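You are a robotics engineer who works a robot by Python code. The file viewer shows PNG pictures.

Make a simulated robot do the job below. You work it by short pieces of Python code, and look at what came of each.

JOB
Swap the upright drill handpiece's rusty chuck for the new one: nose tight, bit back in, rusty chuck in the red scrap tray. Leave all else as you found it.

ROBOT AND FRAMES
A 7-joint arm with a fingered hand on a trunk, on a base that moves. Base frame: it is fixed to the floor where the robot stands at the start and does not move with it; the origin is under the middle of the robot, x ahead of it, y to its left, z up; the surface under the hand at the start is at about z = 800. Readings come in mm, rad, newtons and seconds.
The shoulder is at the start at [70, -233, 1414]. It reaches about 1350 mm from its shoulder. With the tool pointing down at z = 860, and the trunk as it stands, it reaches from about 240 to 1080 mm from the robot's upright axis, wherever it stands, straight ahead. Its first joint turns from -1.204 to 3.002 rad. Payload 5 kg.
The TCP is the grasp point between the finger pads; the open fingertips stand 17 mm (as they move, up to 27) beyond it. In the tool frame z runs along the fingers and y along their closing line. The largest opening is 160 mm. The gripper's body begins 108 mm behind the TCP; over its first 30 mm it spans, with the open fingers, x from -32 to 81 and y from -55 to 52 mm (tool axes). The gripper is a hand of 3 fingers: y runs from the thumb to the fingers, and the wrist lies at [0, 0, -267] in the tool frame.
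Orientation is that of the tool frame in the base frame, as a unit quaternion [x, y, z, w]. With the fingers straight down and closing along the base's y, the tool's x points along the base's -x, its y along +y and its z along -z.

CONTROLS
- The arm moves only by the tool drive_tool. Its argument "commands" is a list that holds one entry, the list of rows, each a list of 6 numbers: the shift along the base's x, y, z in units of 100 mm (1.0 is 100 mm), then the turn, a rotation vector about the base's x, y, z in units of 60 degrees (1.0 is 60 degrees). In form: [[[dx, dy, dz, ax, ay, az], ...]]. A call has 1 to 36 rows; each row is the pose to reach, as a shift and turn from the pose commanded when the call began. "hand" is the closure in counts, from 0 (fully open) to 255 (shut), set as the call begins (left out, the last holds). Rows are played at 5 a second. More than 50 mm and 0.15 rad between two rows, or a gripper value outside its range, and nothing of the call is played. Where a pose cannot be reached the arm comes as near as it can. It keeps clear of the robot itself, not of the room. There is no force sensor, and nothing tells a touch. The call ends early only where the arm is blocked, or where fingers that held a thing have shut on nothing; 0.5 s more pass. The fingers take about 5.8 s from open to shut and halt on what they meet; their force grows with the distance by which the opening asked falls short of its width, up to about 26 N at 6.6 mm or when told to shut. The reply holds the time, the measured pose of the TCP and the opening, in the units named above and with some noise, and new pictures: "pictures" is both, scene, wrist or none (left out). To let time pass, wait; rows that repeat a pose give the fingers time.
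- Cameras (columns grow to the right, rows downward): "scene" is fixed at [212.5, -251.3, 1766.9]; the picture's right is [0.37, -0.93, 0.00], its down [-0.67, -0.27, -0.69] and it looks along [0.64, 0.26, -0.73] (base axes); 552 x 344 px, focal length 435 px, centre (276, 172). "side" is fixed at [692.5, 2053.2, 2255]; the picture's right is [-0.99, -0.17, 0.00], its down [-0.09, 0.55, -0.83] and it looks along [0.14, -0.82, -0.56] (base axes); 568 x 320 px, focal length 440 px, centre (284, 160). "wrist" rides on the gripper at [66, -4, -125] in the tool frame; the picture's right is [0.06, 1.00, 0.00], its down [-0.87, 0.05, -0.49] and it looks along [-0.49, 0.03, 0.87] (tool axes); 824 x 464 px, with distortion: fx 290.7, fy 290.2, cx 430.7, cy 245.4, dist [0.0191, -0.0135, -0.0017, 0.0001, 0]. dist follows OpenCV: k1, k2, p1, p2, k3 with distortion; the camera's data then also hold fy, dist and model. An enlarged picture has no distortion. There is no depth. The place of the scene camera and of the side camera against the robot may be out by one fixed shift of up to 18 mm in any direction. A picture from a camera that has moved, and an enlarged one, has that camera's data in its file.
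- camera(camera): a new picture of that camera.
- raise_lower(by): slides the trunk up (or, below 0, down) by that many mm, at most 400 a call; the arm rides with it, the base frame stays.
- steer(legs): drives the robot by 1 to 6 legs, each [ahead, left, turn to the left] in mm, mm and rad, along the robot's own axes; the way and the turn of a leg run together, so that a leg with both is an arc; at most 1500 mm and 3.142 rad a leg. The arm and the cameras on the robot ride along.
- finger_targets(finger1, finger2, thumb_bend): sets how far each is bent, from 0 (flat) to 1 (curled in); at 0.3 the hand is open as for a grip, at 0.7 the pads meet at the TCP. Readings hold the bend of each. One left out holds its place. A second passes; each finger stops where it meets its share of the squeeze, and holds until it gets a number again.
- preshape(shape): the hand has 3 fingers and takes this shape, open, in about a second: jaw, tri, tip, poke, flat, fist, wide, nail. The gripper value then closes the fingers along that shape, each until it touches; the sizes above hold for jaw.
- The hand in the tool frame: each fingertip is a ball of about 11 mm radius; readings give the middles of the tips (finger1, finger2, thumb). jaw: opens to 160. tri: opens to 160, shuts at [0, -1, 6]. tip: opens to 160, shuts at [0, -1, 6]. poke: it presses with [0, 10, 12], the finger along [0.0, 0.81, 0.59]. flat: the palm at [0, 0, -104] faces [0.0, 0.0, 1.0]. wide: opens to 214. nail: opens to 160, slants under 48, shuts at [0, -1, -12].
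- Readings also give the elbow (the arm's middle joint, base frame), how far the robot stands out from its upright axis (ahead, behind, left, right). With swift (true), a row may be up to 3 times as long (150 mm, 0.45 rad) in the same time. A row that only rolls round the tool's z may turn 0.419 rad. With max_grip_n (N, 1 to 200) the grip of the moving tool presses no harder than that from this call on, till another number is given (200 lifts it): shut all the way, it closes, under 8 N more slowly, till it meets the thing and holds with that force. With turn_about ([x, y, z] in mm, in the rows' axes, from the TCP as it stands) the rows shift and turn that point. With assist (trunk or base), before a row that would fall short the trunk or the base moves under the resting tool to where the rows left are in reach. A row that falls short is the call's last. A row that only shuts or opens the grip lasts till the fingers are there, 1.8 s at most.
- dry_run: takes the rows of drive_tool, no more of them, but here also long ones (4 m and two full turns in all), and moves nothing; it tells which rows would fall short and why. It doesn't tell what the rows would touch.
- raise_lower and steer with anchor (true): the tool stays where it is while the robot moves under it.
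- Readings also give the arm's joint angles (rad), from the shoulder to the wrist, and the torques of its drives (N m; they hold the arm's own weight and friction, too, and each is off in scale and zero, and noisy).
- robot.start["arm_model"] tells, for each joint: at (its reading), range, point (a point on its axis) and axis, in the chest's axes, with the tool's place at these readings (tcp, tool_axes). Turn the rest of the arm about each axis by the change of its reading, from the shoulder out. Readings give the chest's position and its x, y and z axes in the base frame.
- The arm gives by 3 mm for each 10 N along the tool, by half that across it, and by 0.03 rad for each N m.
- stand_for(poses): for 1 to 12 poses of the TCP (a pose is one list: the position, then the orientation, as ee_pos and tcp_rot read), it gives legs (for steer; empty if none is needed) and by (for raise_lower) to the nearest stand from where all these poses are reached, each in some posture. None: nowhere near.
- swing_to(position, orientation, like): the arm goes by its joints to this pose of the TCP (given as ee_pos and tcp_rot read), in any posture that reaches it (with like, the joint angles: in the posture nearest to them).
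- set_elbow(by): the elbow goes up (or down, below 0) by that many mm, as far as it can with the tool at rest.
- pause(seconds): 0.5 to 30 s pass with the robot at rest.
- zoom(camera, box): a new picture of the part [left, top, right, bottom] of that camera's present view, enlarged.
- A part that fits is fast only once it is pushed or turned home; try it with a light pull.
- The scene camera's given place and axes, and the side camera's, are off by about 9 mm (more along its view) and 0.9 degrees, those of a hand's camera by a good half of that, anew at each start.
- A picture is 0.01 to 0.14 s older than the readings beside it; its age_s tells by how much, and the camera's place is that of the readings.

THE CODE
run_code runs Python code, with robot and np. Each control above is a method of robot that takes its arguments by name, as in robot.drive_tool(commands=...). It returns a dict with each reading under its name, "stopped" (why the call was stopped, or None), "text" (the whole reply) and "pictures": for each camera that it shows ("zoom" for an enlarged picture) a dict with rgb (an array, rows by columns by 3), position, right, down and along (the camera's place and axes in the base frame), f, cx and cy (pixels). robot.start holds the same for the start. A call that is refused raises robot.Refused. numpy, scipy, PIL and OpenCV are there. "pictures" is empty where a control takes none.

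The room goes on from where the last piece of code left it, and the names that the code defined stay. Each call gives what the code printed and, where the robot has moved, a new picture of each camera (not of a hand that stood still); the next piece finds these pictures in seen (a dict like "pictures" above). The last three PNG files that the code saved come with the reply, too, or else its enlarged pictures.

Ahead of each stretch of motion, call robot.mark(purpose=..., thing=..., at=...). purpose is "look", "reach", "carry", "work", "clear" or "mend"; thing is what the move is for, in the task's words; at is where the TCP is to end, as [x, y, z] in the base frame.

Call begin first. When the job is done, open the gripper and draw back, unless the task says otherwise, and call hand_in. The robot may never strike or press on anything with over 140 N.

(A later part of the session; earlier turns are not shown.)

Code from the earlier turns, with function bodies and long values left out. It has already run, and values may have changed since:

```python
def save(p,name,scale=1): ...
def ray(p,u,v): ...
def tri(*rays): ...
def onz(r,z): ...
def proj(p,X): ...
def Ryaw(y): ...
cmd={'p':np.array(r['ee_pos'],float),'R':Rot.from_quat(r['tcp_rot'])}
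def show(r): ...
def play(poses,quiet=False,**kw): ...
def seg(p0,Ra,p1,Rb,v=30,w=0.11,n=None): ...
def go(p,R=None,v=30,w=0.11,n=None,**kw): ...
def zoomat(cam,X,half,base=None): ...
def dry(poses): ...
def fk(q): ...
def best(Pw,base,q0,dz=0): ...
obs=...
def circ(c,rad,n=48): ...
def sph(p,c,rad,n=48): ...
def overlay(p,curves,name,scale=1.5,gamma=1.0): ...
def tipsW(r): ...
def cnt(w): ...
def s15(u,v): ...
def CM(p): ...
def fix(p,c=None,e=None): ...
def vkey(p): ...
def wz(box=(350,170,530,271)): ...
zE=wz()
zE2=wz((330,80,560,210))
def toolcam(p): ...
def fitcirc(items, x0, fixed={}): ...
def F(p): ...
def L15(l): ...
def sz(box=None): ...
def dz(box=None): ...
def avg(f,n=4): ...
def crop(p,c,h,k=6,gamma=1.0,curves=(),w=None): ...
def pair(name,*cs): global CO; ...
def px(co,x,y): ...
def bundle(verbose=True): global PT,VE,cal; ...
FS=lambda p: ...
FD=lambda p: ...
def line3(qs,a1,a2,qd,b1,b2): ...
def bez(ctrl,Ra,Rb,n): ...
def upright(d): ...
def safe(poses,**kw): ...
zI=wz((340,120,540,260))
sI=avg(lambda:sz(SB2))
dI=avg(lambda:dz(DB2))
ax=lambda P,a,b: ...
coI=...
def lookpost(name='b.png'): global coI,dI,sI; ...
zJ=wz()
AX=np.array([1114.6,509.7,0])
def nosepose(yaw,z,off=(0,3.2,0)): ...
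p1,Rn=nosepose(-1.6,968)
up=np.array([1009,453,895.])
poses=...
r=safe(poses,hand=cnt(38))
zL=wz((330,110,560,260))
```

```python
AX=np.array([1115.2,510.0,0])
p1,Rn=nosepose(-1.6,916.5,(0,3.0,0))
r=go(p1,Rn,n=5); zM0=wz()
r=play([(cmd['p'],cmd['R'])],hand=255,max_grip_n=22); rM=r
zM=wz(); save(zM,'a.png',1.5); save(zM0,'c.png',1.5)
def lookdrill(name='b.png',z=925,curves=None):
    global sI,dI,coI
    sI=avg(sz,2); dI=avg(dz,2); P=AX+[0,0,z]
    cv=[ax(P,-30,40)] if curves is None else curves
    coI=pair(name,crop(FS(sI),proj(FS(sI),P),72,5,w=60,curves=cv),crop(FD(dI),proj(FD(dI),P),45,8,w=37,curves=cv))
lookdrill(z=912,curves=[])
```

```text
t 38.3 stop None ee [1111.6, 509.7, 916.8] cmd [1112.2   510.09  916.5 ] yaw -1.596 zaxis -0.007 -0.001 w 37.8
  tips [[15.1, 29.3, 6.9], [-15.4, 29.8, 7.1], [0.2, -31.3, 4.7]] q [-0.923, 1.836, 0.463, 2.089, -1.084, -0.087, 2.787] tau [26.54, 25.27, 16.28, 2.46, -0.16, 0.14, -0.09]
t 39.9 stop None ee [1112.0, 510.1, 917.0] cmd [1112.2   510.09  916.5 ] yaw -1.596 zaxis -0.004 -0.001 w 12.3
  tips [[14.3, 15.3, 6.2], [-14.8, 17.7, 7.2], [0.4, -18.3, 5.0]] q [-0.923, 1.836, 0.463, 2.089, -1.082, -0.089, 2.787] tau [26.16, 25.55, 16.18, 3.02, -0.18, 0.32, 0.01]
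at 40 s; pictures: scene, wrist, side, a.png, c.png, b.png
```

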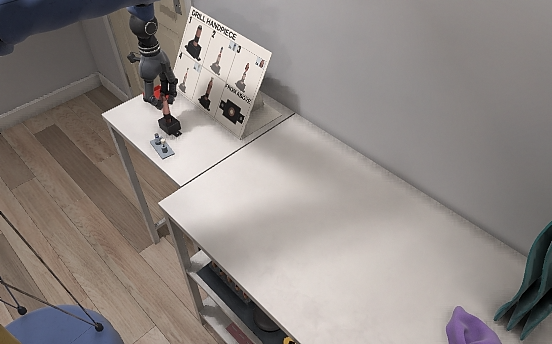

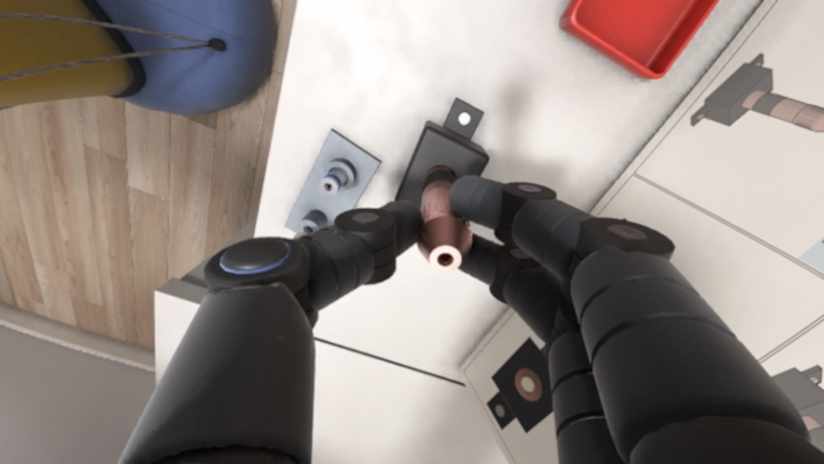

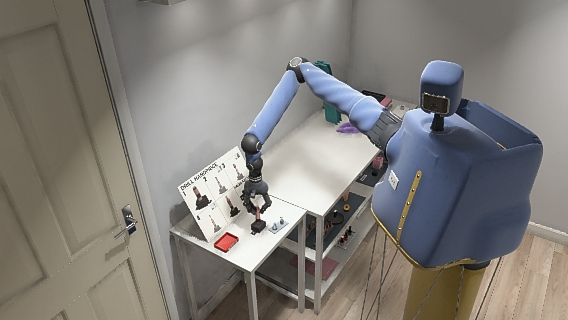

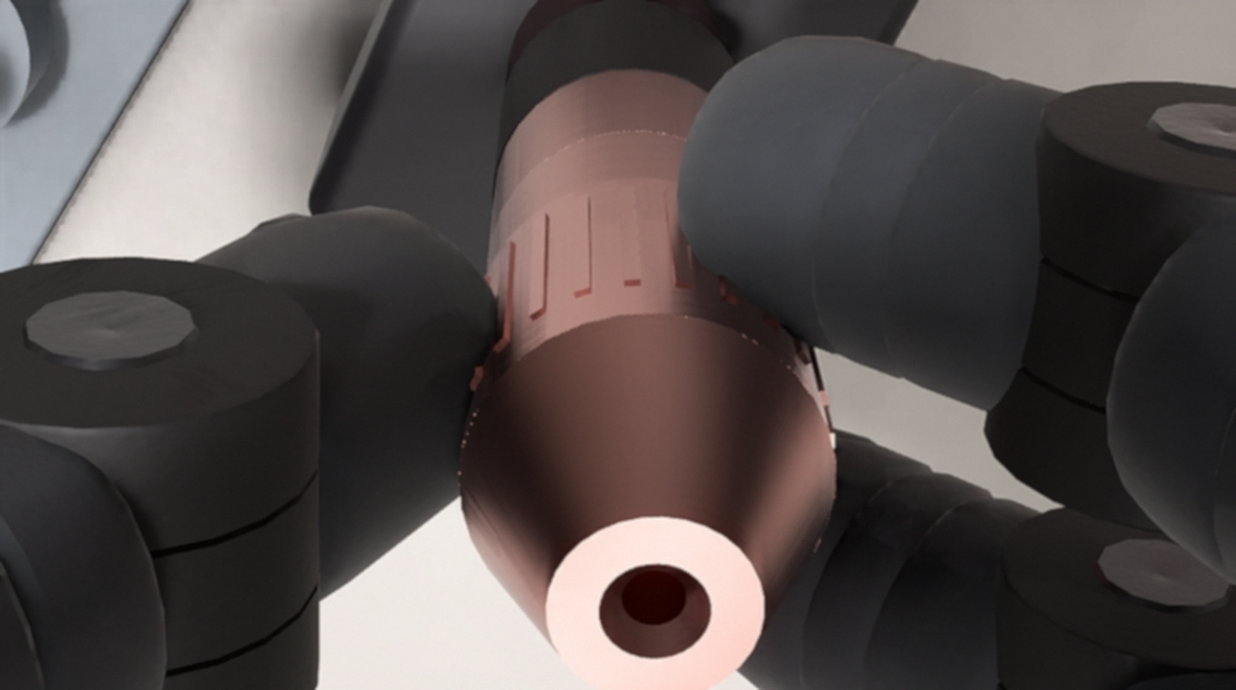

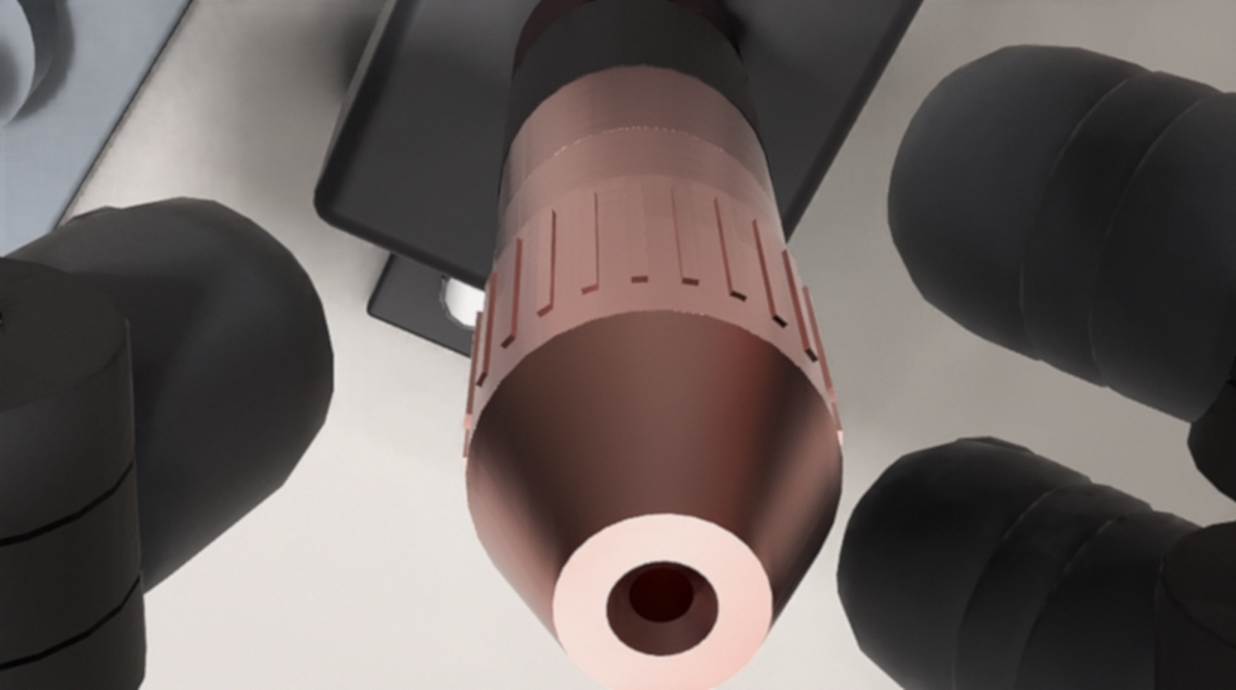

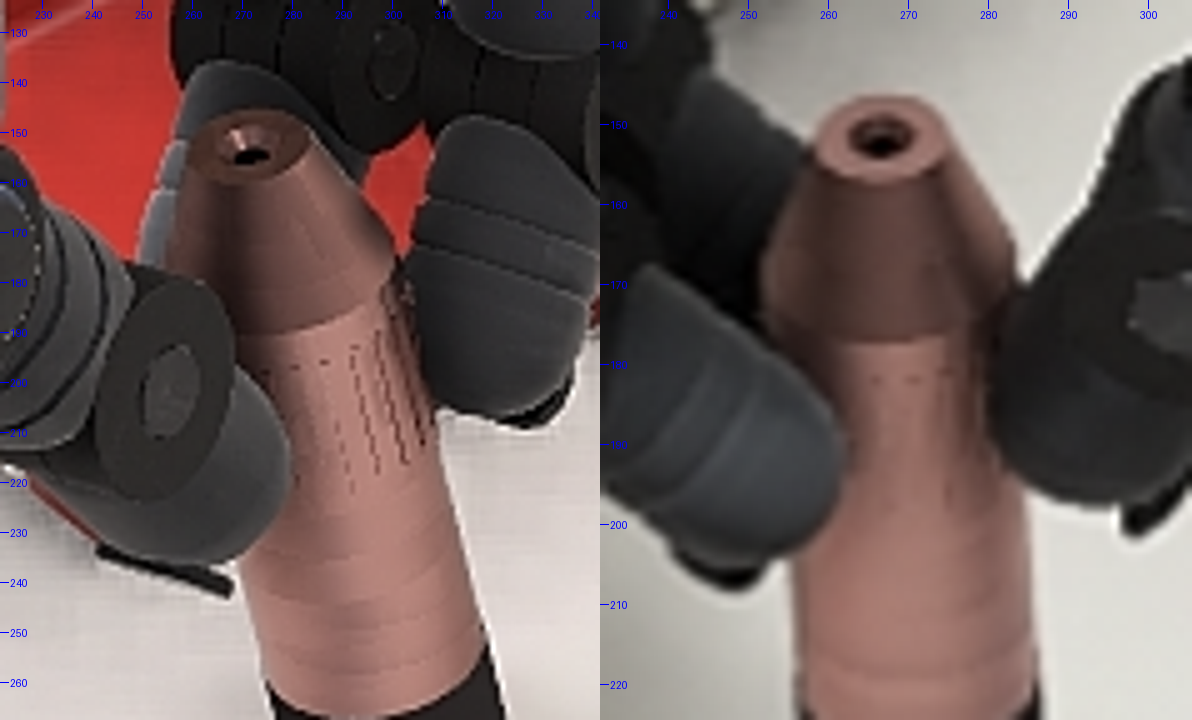

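```python
print('nose in tool',onz(ray(toolcam(zM),*s15(655,611)),916.7-PT['nose'][2]))
OFF=(-0.6,3.1,0)
def twist(y0,y1,z0,z1,step=0.14,**kw):
    n=int(np.ceil(abs(y1-y0)/step))
    return play([nosepose(y0+(y1-y0)*i/n,z0+(z1-z0)*i/n,OFF) for i in range(1,n+1)],**kw)
robot.mark(purpose='work',thing='nose',at=[1115,510,920])
r=twist(-1.6,0.0,916.5,917.1); rN=r
zN=wz(); save(zN,'a.png',1.5); lookdrill(z=912,curves=[])
```

```text
nose in tool [ -1.15   2.91 -24.18]
t 42.8 stop None ee [1114.1, 506.6, 917.6] cmd [1114.6  506.9  917.1] yaw 0.004 zaxis 0.004 -0.002 w 11.7
  tips [[14.8, 13.2, 6.7], [-15.3, 16.9, 6.4], [0.4, -18.3, 5.0]] q [-0.836, 1.878, 0.333, 2.093, -1.016, -0.08, 1.19] tau [28.47, 28.13, 18.14, 0.41, 1.17, -0.56, -0.07]
at 43 s; pictures: scene, wrist, side, a.png, b.png
```

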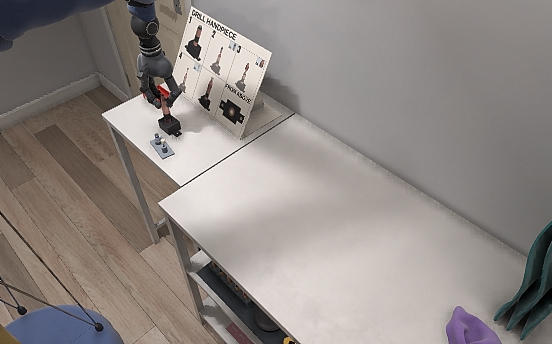

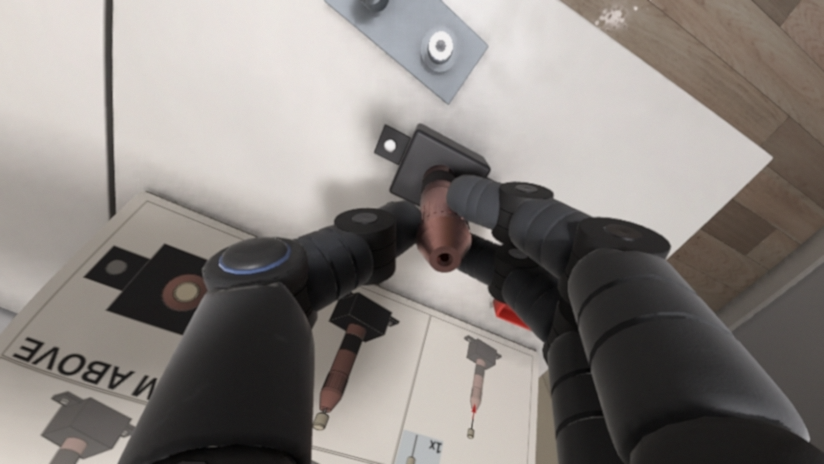

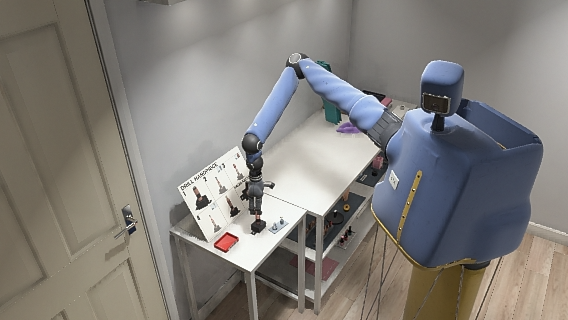

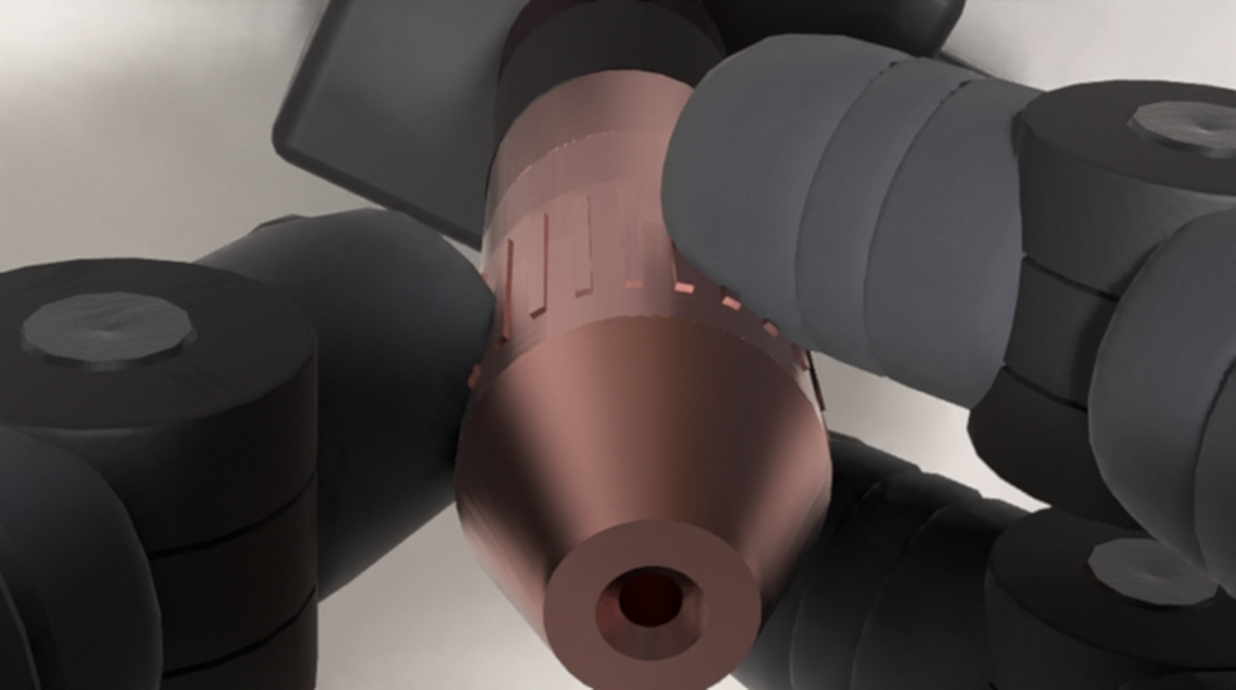

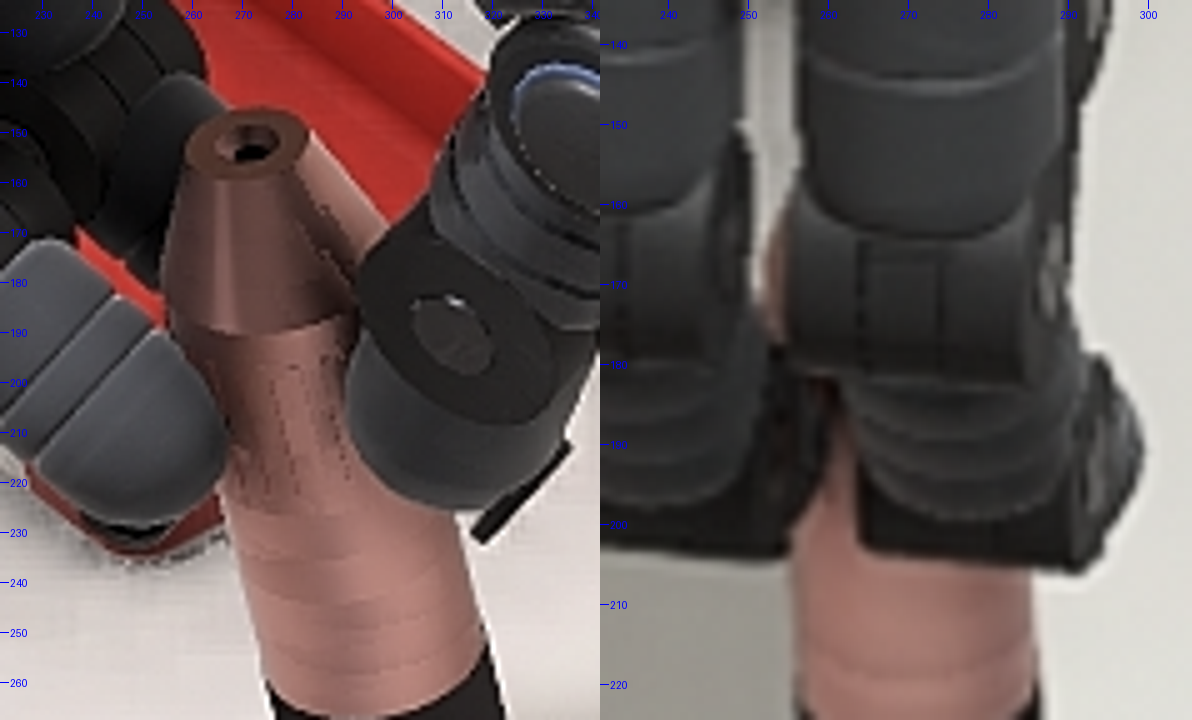

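```python
AX=np.array([1115.2,509.7,0]); OFF=(-0.3,3.1,0)
r=twist(0.0,4.05,917.1,918.4); rO=r
zO=wz(); save(zO,'a.png',1.5); lookdrill(z=912,curves=[])
```

```text
t 48.9 stop None ee [1114.0, 511.8, 917.7] cmd [1112.94  511.84  918.4 ] yaw -2.230 zaxis -0.000 -0.004 w 11.3
  tips [[14.7, 14.4, 6.2], [-14.6, 17.2, 6.8], [0.4, -18.3, 5.0]] q [-0.738, 2.166, -0.009, 2.114, -0.658, -0.003, -2.754] tau [32.47, 28.2, 11.73, 1.48, -0.36, 0.61, 0.05]
at 49 s; pictures: scene, wrist, side, a.png, b.png
```

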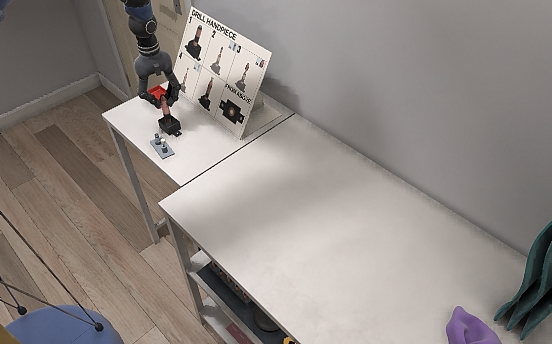

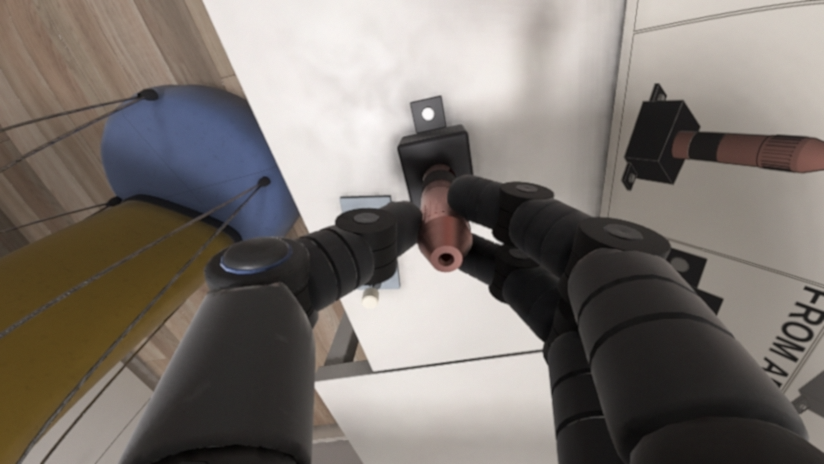

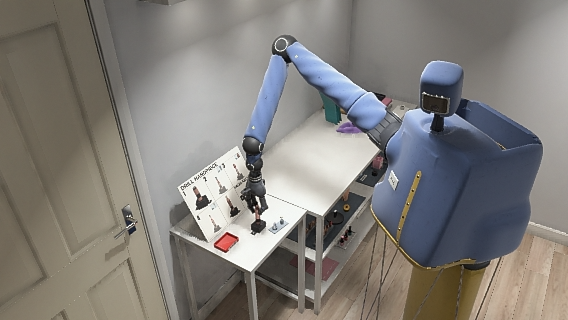

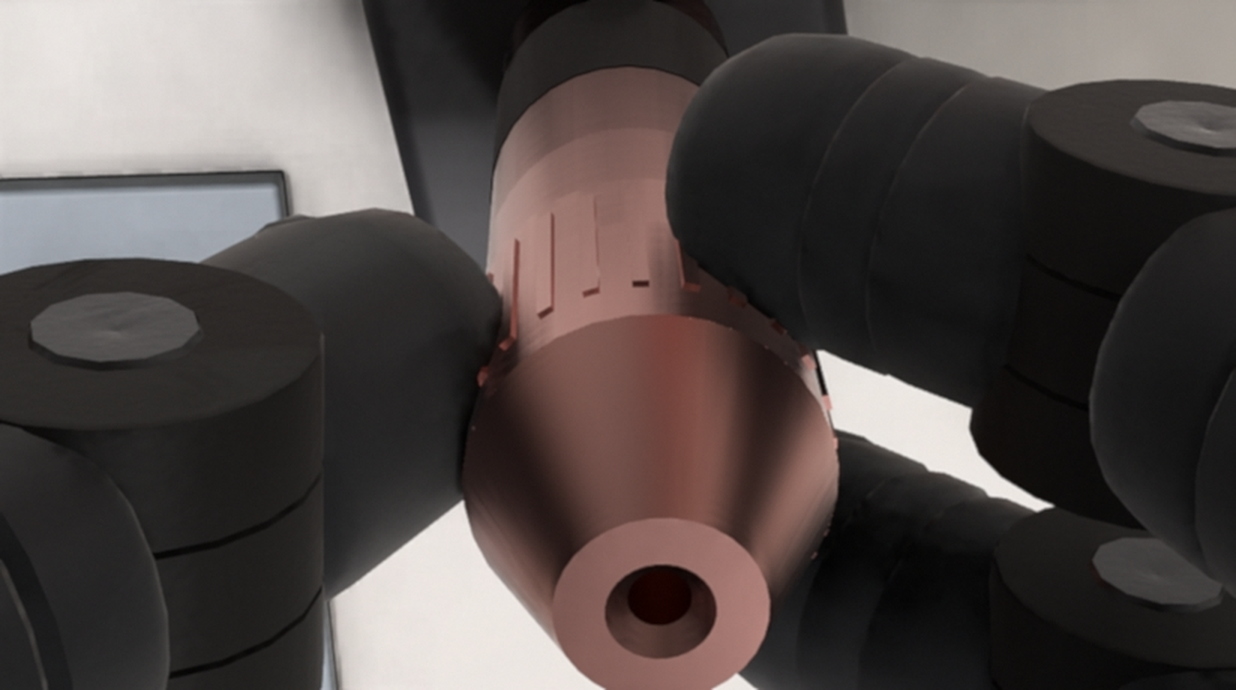

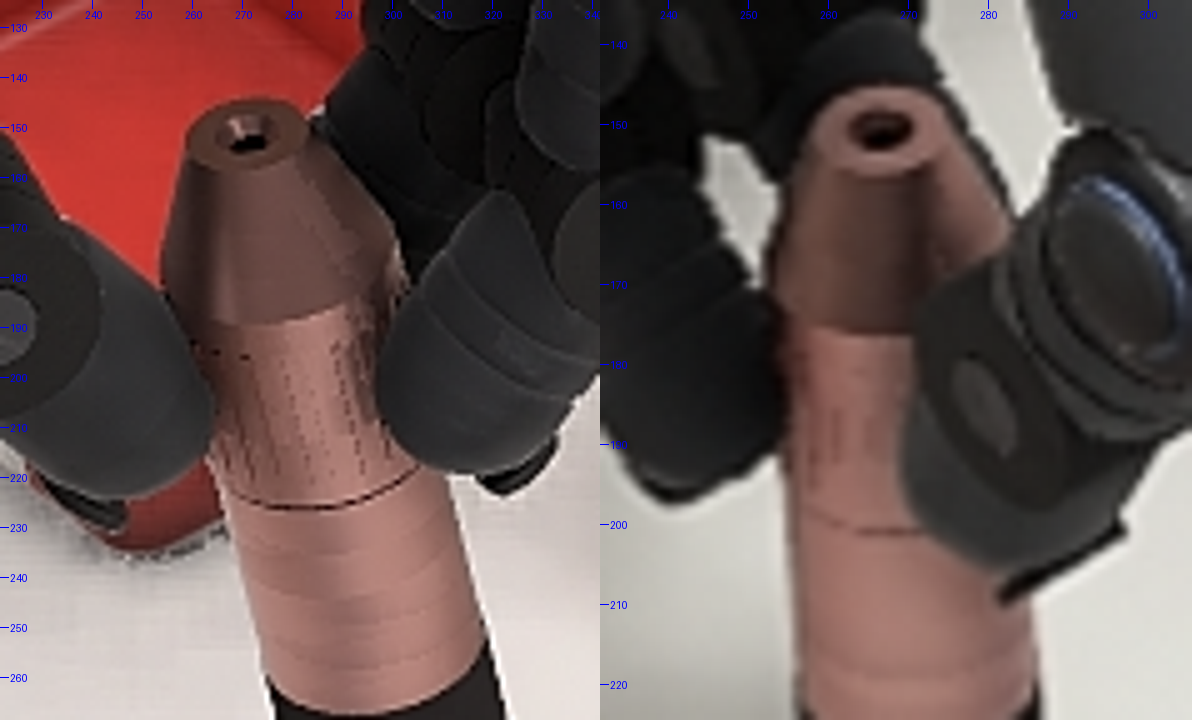

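```python
def rewind(y0,y1,z0,z1,w=33):
    s=np.sign(y1-y0); a=y0+s*0.13; b=y1-s*0.13; n=int(np.ceil(abs(b-a)/0.40))
    poses=[(cmd['p'].copy(),cmd['R'])]+[(AX+[0,0,z0],Ryaw(a+(b-a)*i/n)) for i in range(n+1)]+[nosepose(y1,z1,OFF)]
    return play(poses,hand=cnt(w))
r=rewind(4.05,-1.55,918.4,918.0)
r=play([(cmd['p'],cmd['R'])],hand=255,max_grip_n=14)
zP0=wz()
r=twist(-1.55,1.25,918.0,919.3,quiet=True)
r=twist(1.25,4.05,919.3,921.0); rP=r
zP=wz(); save(zP,'a.png',1.5); lookdrill(z=912,curves=[])
```

```text
t 53.7 stop None ee [1111.2, 510.2, 919.3] cmd [1112.09  509.94  918.  ] yaw -1.551 zaxis -0.004 -0.001 w 33.8
  tips [[15.0, 27.9, 5.9], [-15.2, 28.6, 6.6], [-0.9, -28.7, 5.3]] q [-0.897, 1.84, 0.44, 2.094, -1.079, -0.087, 2.744] tau [26.42, 25.6, 16.65, 2.22, -0.13, 0.16, -0.16]
t 55.5 stop None ee [1112.7, 509.7, 918.7] cmd [1112.09  509.94  918.  ] yaw -1.551 zaxis -0.004 0.001 w 14.4
  tips [[14.6, 16.7, 5.4], [-14.7, 18.1, 6.5], [0.6, -18.5, 4.3]] q [-0.899, 1.84, 0.44, 2.093, -1.077, -0.087, 2.742] tau [26.94, 26.47, 16.96, 2.0, -0.13, 0.11, -0.08]
t 64.4 stop None ee [1112.6, 510.1, 920.2] cmd [1112.94  511.84  921.  ] yaw -2.232 zaxis -0.006 -0.001 w 14.7
  tips [[14.6, 16.7, 5.4], [-14.8, 17.3, 6.7], [0.2, -19.6, 5.4]] q [-0.731, 2.145, 0.005, 2.112, -0.684, 0.002, -2.761] tau [31.56, 28.38, 12.25, 1.87, -0.48, 0.9, -0.01]
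at 64 s; pictures: scene, wrist, side, a.png, b.png
```

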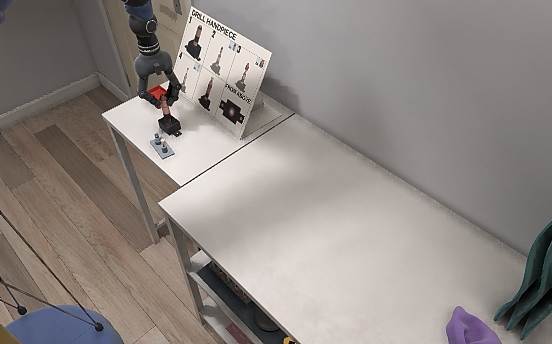

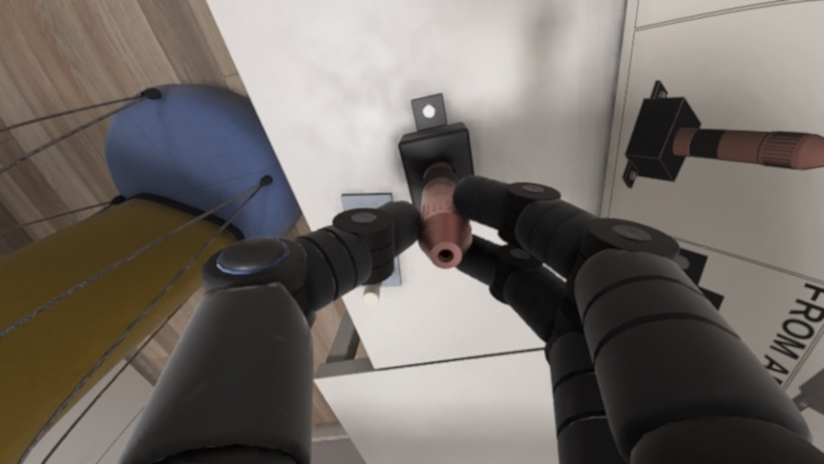

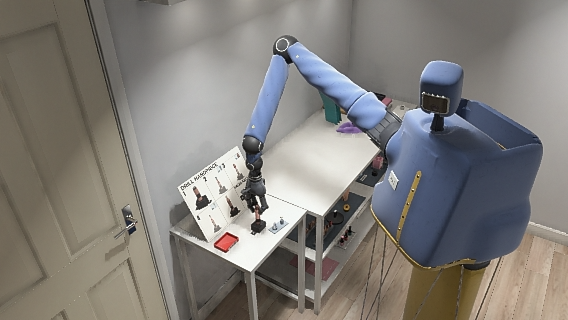

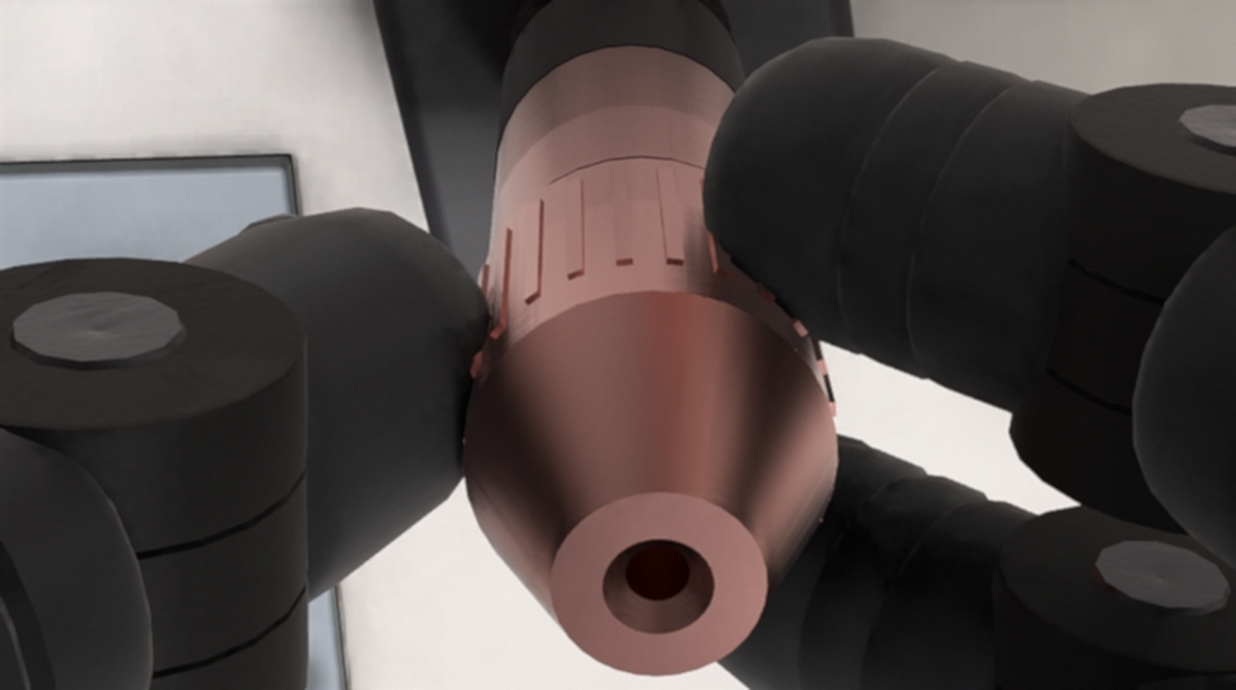

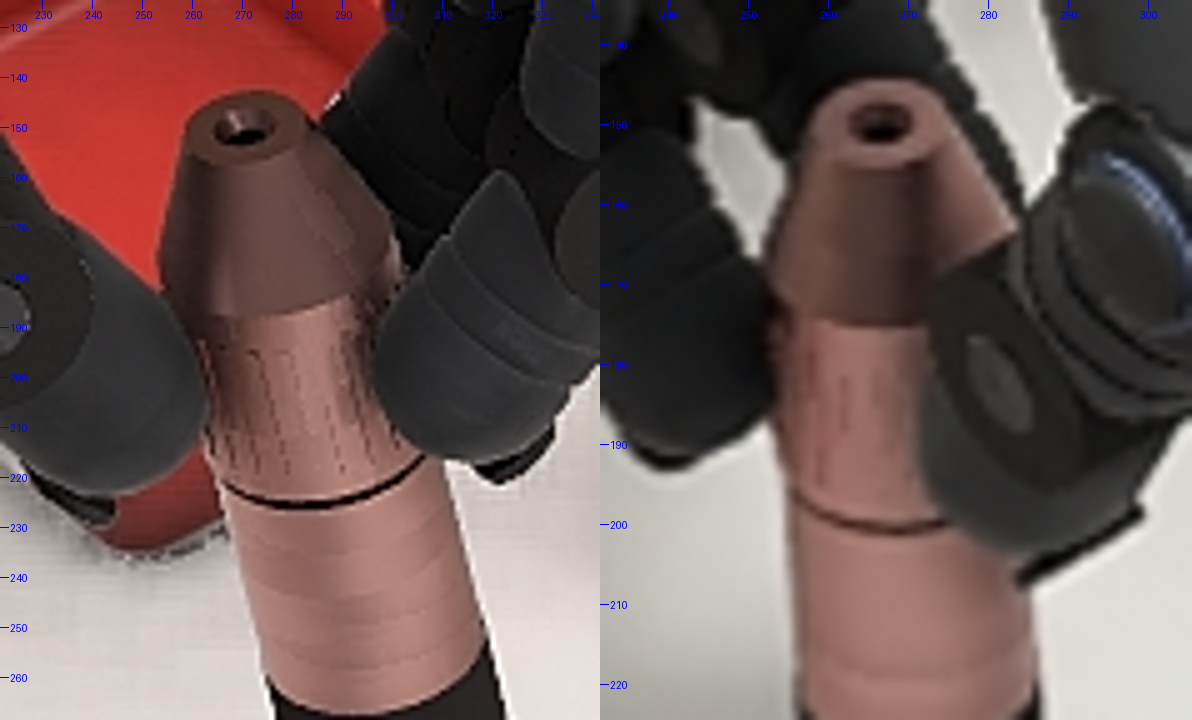

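```python
pair('a.png',crop(zP0,(435,330),110,3,w=100),crop(zP,(435,330),110,3,w=100))
for a,b in [((248,148),(882,137)),((247,135),(880,130)),((245,128),(880,122))]:
    print(tri(ray(FS(sI),*px(coI,*a)),ray(FD(dI),*px(coI,*b))))
print(rP['text'])
```

```text
(array([1114.95,  509.9 ,  940.48]), [0.253632743087473, 0.2536327430869968])
(array([1115.23,  510.08,  941.69]), [0.006376579470350174, 0.0063765794704047024])
(array([1115.17,  510.06,  942.66]), [0.019377192238342323, 0.01937719223874469])
time_s: 64.4
ee_pos: [1112.6, 510.1, 920.2]
tcp_rot: [0.898, 0.439, -0.003, -0.001]
grip_width: 14.7
shape: jaw
bend: [0.67, 0.67, 0.66]
fingertips: [[14.6, 16.7, 5.4], [-14.8, 17.3, 6.7], [0.2, -19.6, 5.4]]
joint angles: [-0.731, 2.145, 0.005, 2.112, -0.684, 0.002, -2.761]
joint torques: [31.56, 28.38, 12.25, 1.87, -0.48, 0.9, -0.01]
elbow: [996.7, 274.3, 1617.5]
joints allow a turn about the tool's z of: [5.76, -0.349]
trunk travel left (down, up): [-805.0, 135.0]
robot x, y, heading: [388.2, 736.0, 0.514]
stands out: [609.0, 280.0, 280.0, 814.0]
chest position: [393.8, 729.2, 1414.1]
chest axes: [[0.8689, 0.495, -0.0036], [-0.495, 0.8689, 0.0059], [0.0061, -0.0033, 1.0]]
at 64 s; pictures: a.png
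```

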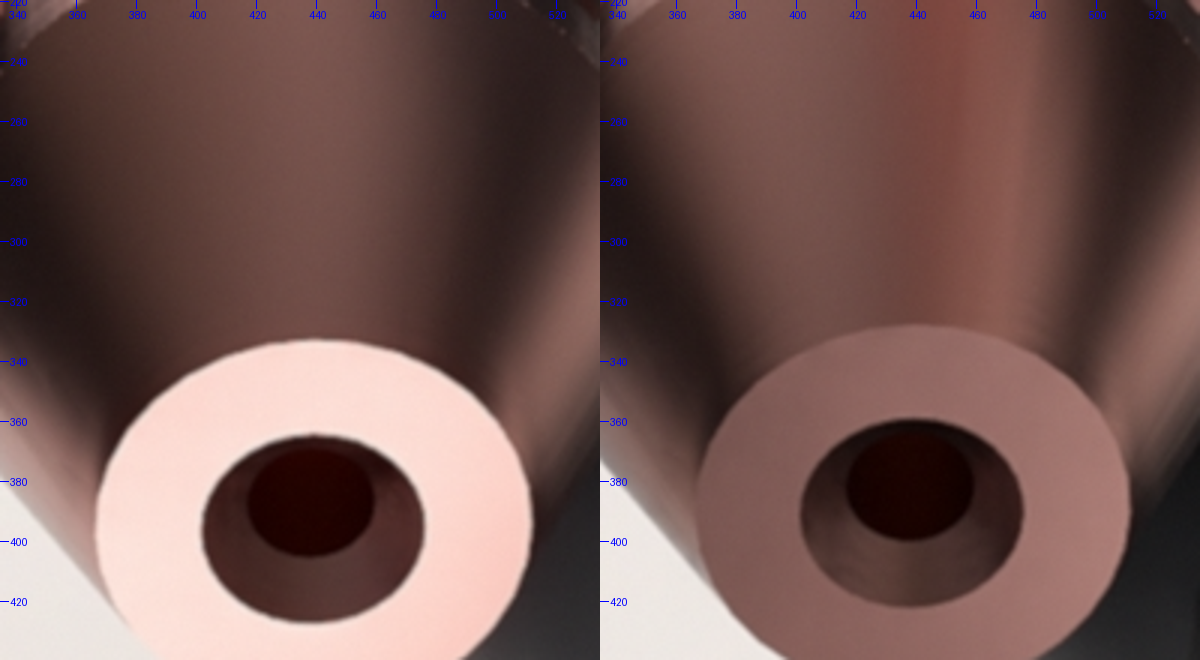

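```python
def stroke(y0,y1,z0,z1):
    try: return twist(y0,y1,z0,z1,step=0.28)
    except robot.Refused as e:
        print('refused',e)
        twist(y0,(y0+y1)/2,z0,(z0+z1)/2,quiet=True); return twist((y0+y1)/2,y1,(z0+z1)/2,z1)
r=rewind(4.05,-1.55,920.0,918.5)
r=play([(cmd['p'],cmd['R'])],hand=255,max_grip_n=14)
zP0=wz()
r=stroke(-1.55,4.05,918.5,922.0); rP=r
zP=wz(); lookdrill(z=912,curves=[])
pair('a.png',crop(zP0,(435,290),165,2,w=150),crop(zP,(435,290),165,2,w=150))
```

```text
t 69.2 stop None ee [1113.4, 511.1, 919.6] cmd [1112.09  509.94  918.5 ] yaw -1.548 zaxis -0.007 -0.001 w 32.1
  tips [[14.8, 26.4, 6.7], [-14.6, 26.8, 7.6], [-0.8, -29.3, 4.7]] q [-0.901, 1.841, 0.44, 2.093, -1.079, -0.084, 2.74] tau [26.51, 26.38, 16.62, 2.0, -0.1, 0.21, -0.07]
t 70.7 stop None ee [1113.8, 511.3, 919.7] cmd [1112.09  509.94  918.5 ] yaw -1.545 zaxis -0.006 -0.000 w 12.9
  tips [[14.5, 15.8, 5.4], [-14.8, 18.4, 7.4], [0.2, -18.9, 4.8]] q [-0.899, 1.841, 0.44, 2.093, -1.077, -0.084, 2.737] tau [25.56, 25.83, 16.23, 2.68, -0.08, 0.35, -0.09]
t 75.2 stop None ee [1114.0, 512.2, 920.5] cmd [1112.94  511.84  922.  ] yaw -2.232 zaxis -0.003 -0.004 w 12.5
  tips [[15.0, 15.2, 6.3], [-14.8, 18.4, 7.4], [-0.5, -18.1, 5.3]] q [-0.73, 2.138, 0.014, 2.114, -0.696, -0.002, -2.763] tau [32.6, 30.37, 13.62, 1.25, -0.29, 0.69, 0.04]
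at 75 s; pictures: scene, wrist, side, b.png, a.png
```

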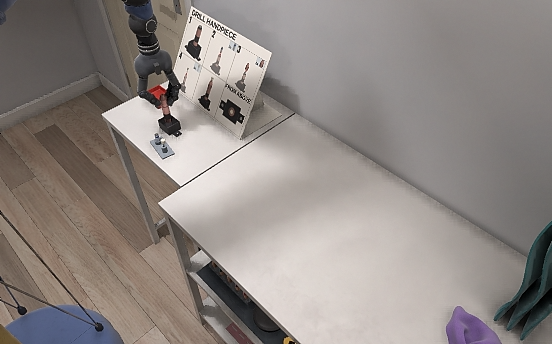

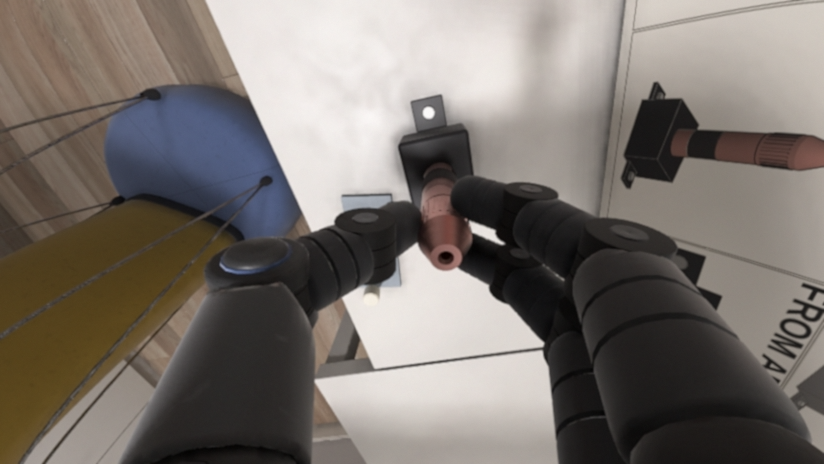

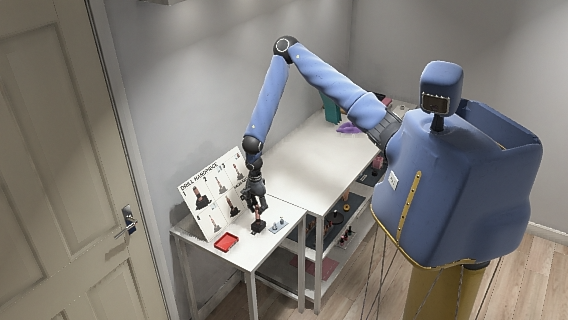

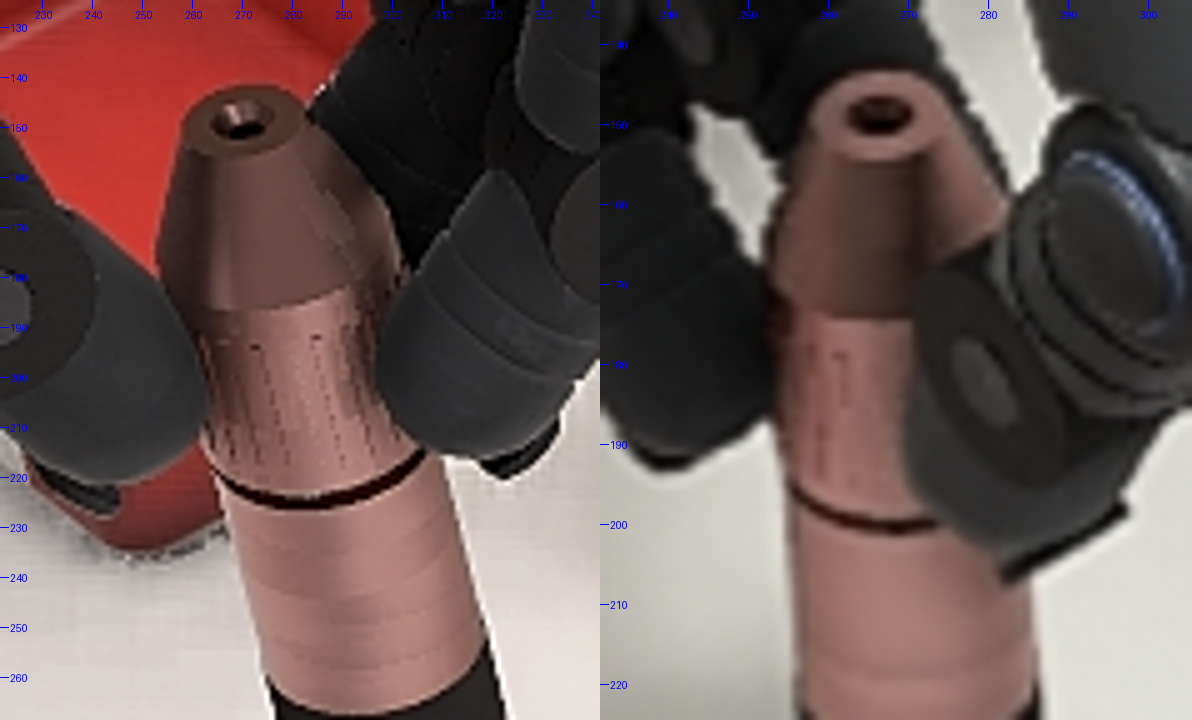

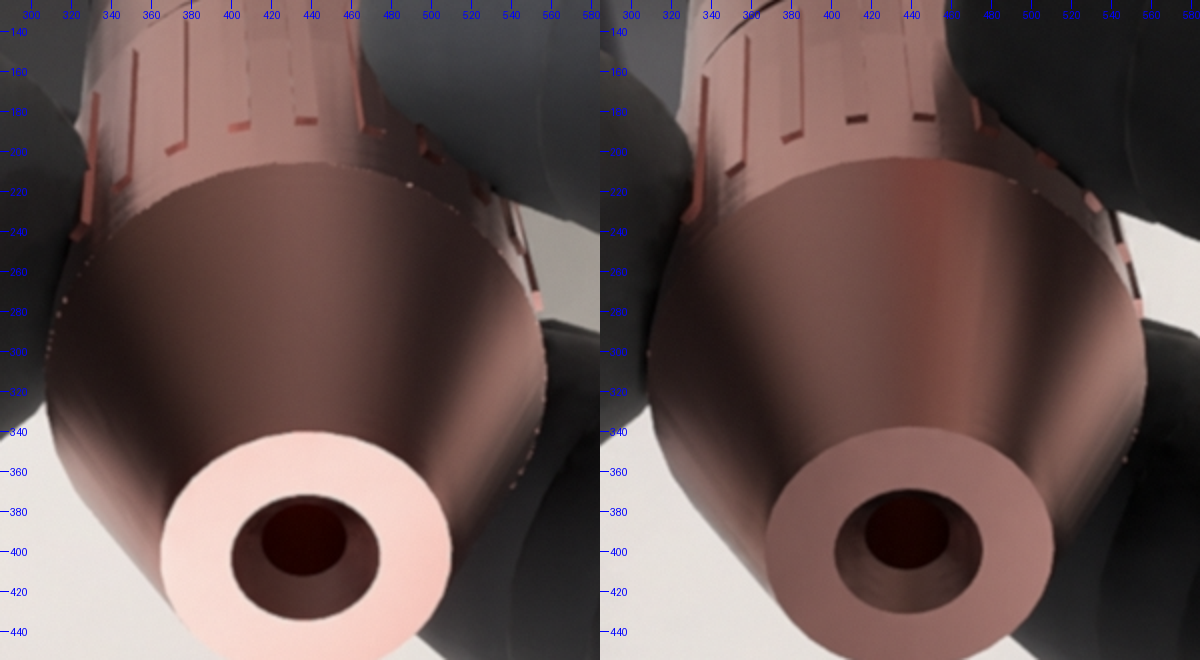

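```python
r=go(cmd['p']+[0,0,3.5],n=2)
zP1=wz(); lookdrill(z=912,curves=[])
pair('a.png',crop(zP,(435,290),165,2,w=150),crop(zP1,(435,290),165,2,w=150))
```

```text
t 75.9 stop None ee [1113.8, 511.3, 921.4] cmd [1112.94  511.84  925.5 ] yaw -2.235 zaxis -0.002 -0.001 w 12.3
  tips [[15.0, 15.2, 6.3], [-14.8, 18.4, 7.4], [-0.5, -18.1, 5.3]] q [-0.723, 2.136, 0.01, 2.117, -0.698, -0.002, -2.761] tau [35.21, 30.74, 13.57, 1.88, -0.98, 0.85, -0.1]
at 76 s; pictures: scene, wrist, side, b.png, a.png
```

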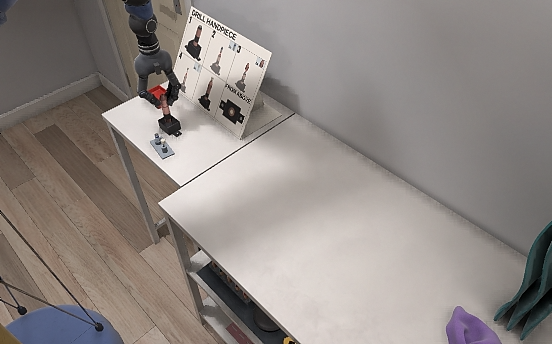

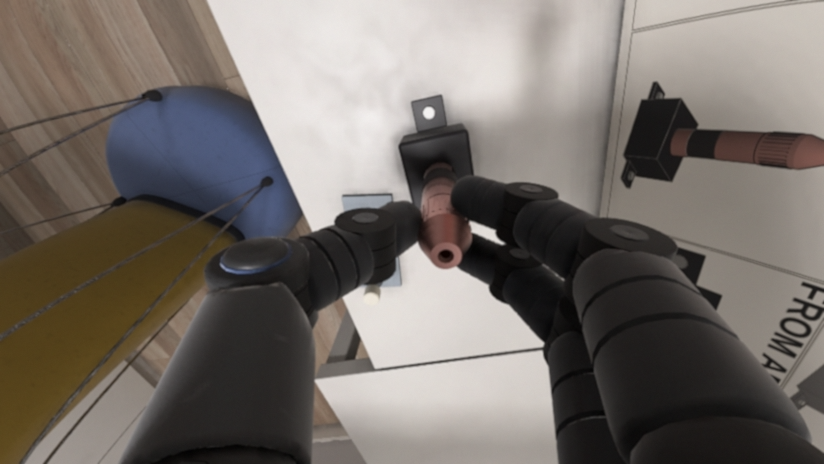

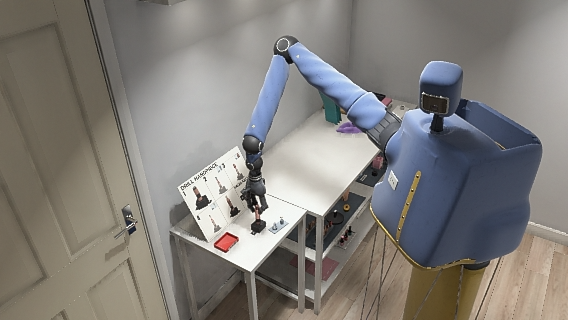

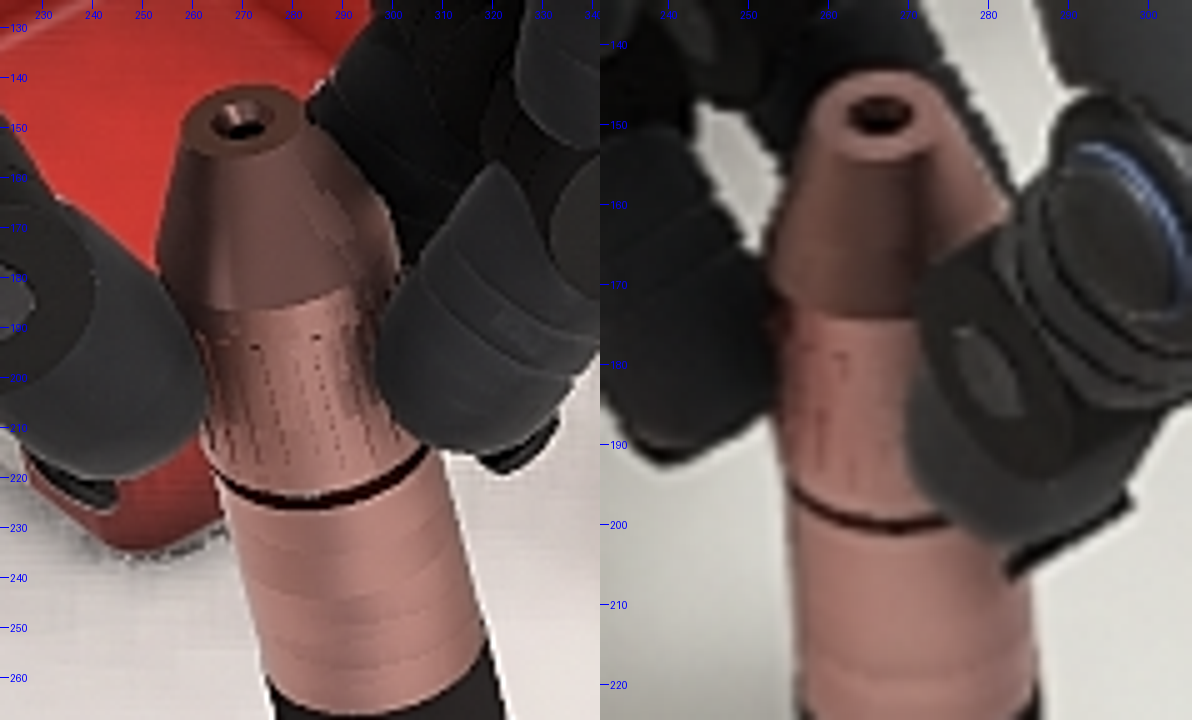

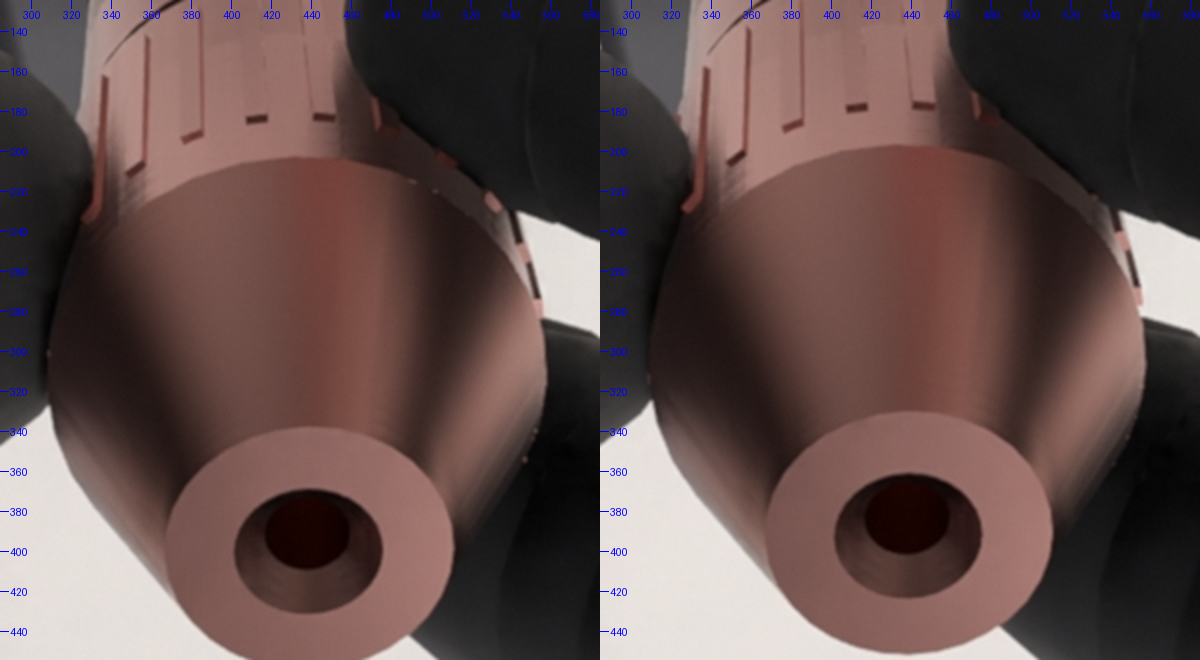

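```python
def rewind(y0,y1,z0,z1,w=33):
    s=np.sign(y1-y0); a=y0+s*0.13; b=y1-s*0.13; n=int(np.ceil(abs(b-a)/0.40))
    poses=[nosepose(y0,z0,OFF)]+[(AX+[0,0,z0+(z1-z0)*i/n],Ryaw(a+(b-a)*i/n)) for i in range(n+1)]+[nosepose(y1,z1,OFF)]
    return play(poses,hand=cnt(w),quiet=True)
r=rewind(4.05,-1.55,921.5,919.2)
r=play([(cmd['p'],cmd['R'])],hand=255,max_grip_n=14)
zP0=wz()
r=stroke(-1.55,4.05,919.2,923.2); rP=r
zP=wz(); lookdrill(z=912,curves=[])
pair('a.png',crop(zP0,(435,290),165,2,w=150),crop(zP,(435,290),165,2,w=150))
```

```text
t 81.3 stop None ee [1112.4, 510.4, 920.6] cmd [1112.09  509.94  919.2 ] yaw -1.551 zaxis -0.006 -0.009 w 14.7
  tips [[14.9, 14.3, 5.6], [-15.1, 18.0, 6.2], [-0.4, -18.3, 4.7]] q [-0.916, 1.843, 0.457, 2.093, -1.086, -0.089, 2.747] tau [26.22, 25.74, 16.27, 2.4, -0.24, -0.01, -0.06]
t 85.8 stop None ee [1113.9, 512.1, 923.3] cmd [1112.94  511.84  923.2 ] yaw -2.232 zaxis -0.005 -0.004 w 13.4
  tips [[14.9, 14.3, 5.6], [-15.1, 18.0, 6.2], [-0.3, -18.5, 4.0]] q [-0.726, 2.138, 0.016, 2.112, -0.703, 0.005, -2.765] tau [30.63, 28.03, 12.01, 0.63, -0.25, 0.41, -0.06]
at 86 s; pictures: scene, wrist, side, b.png, a.png
```

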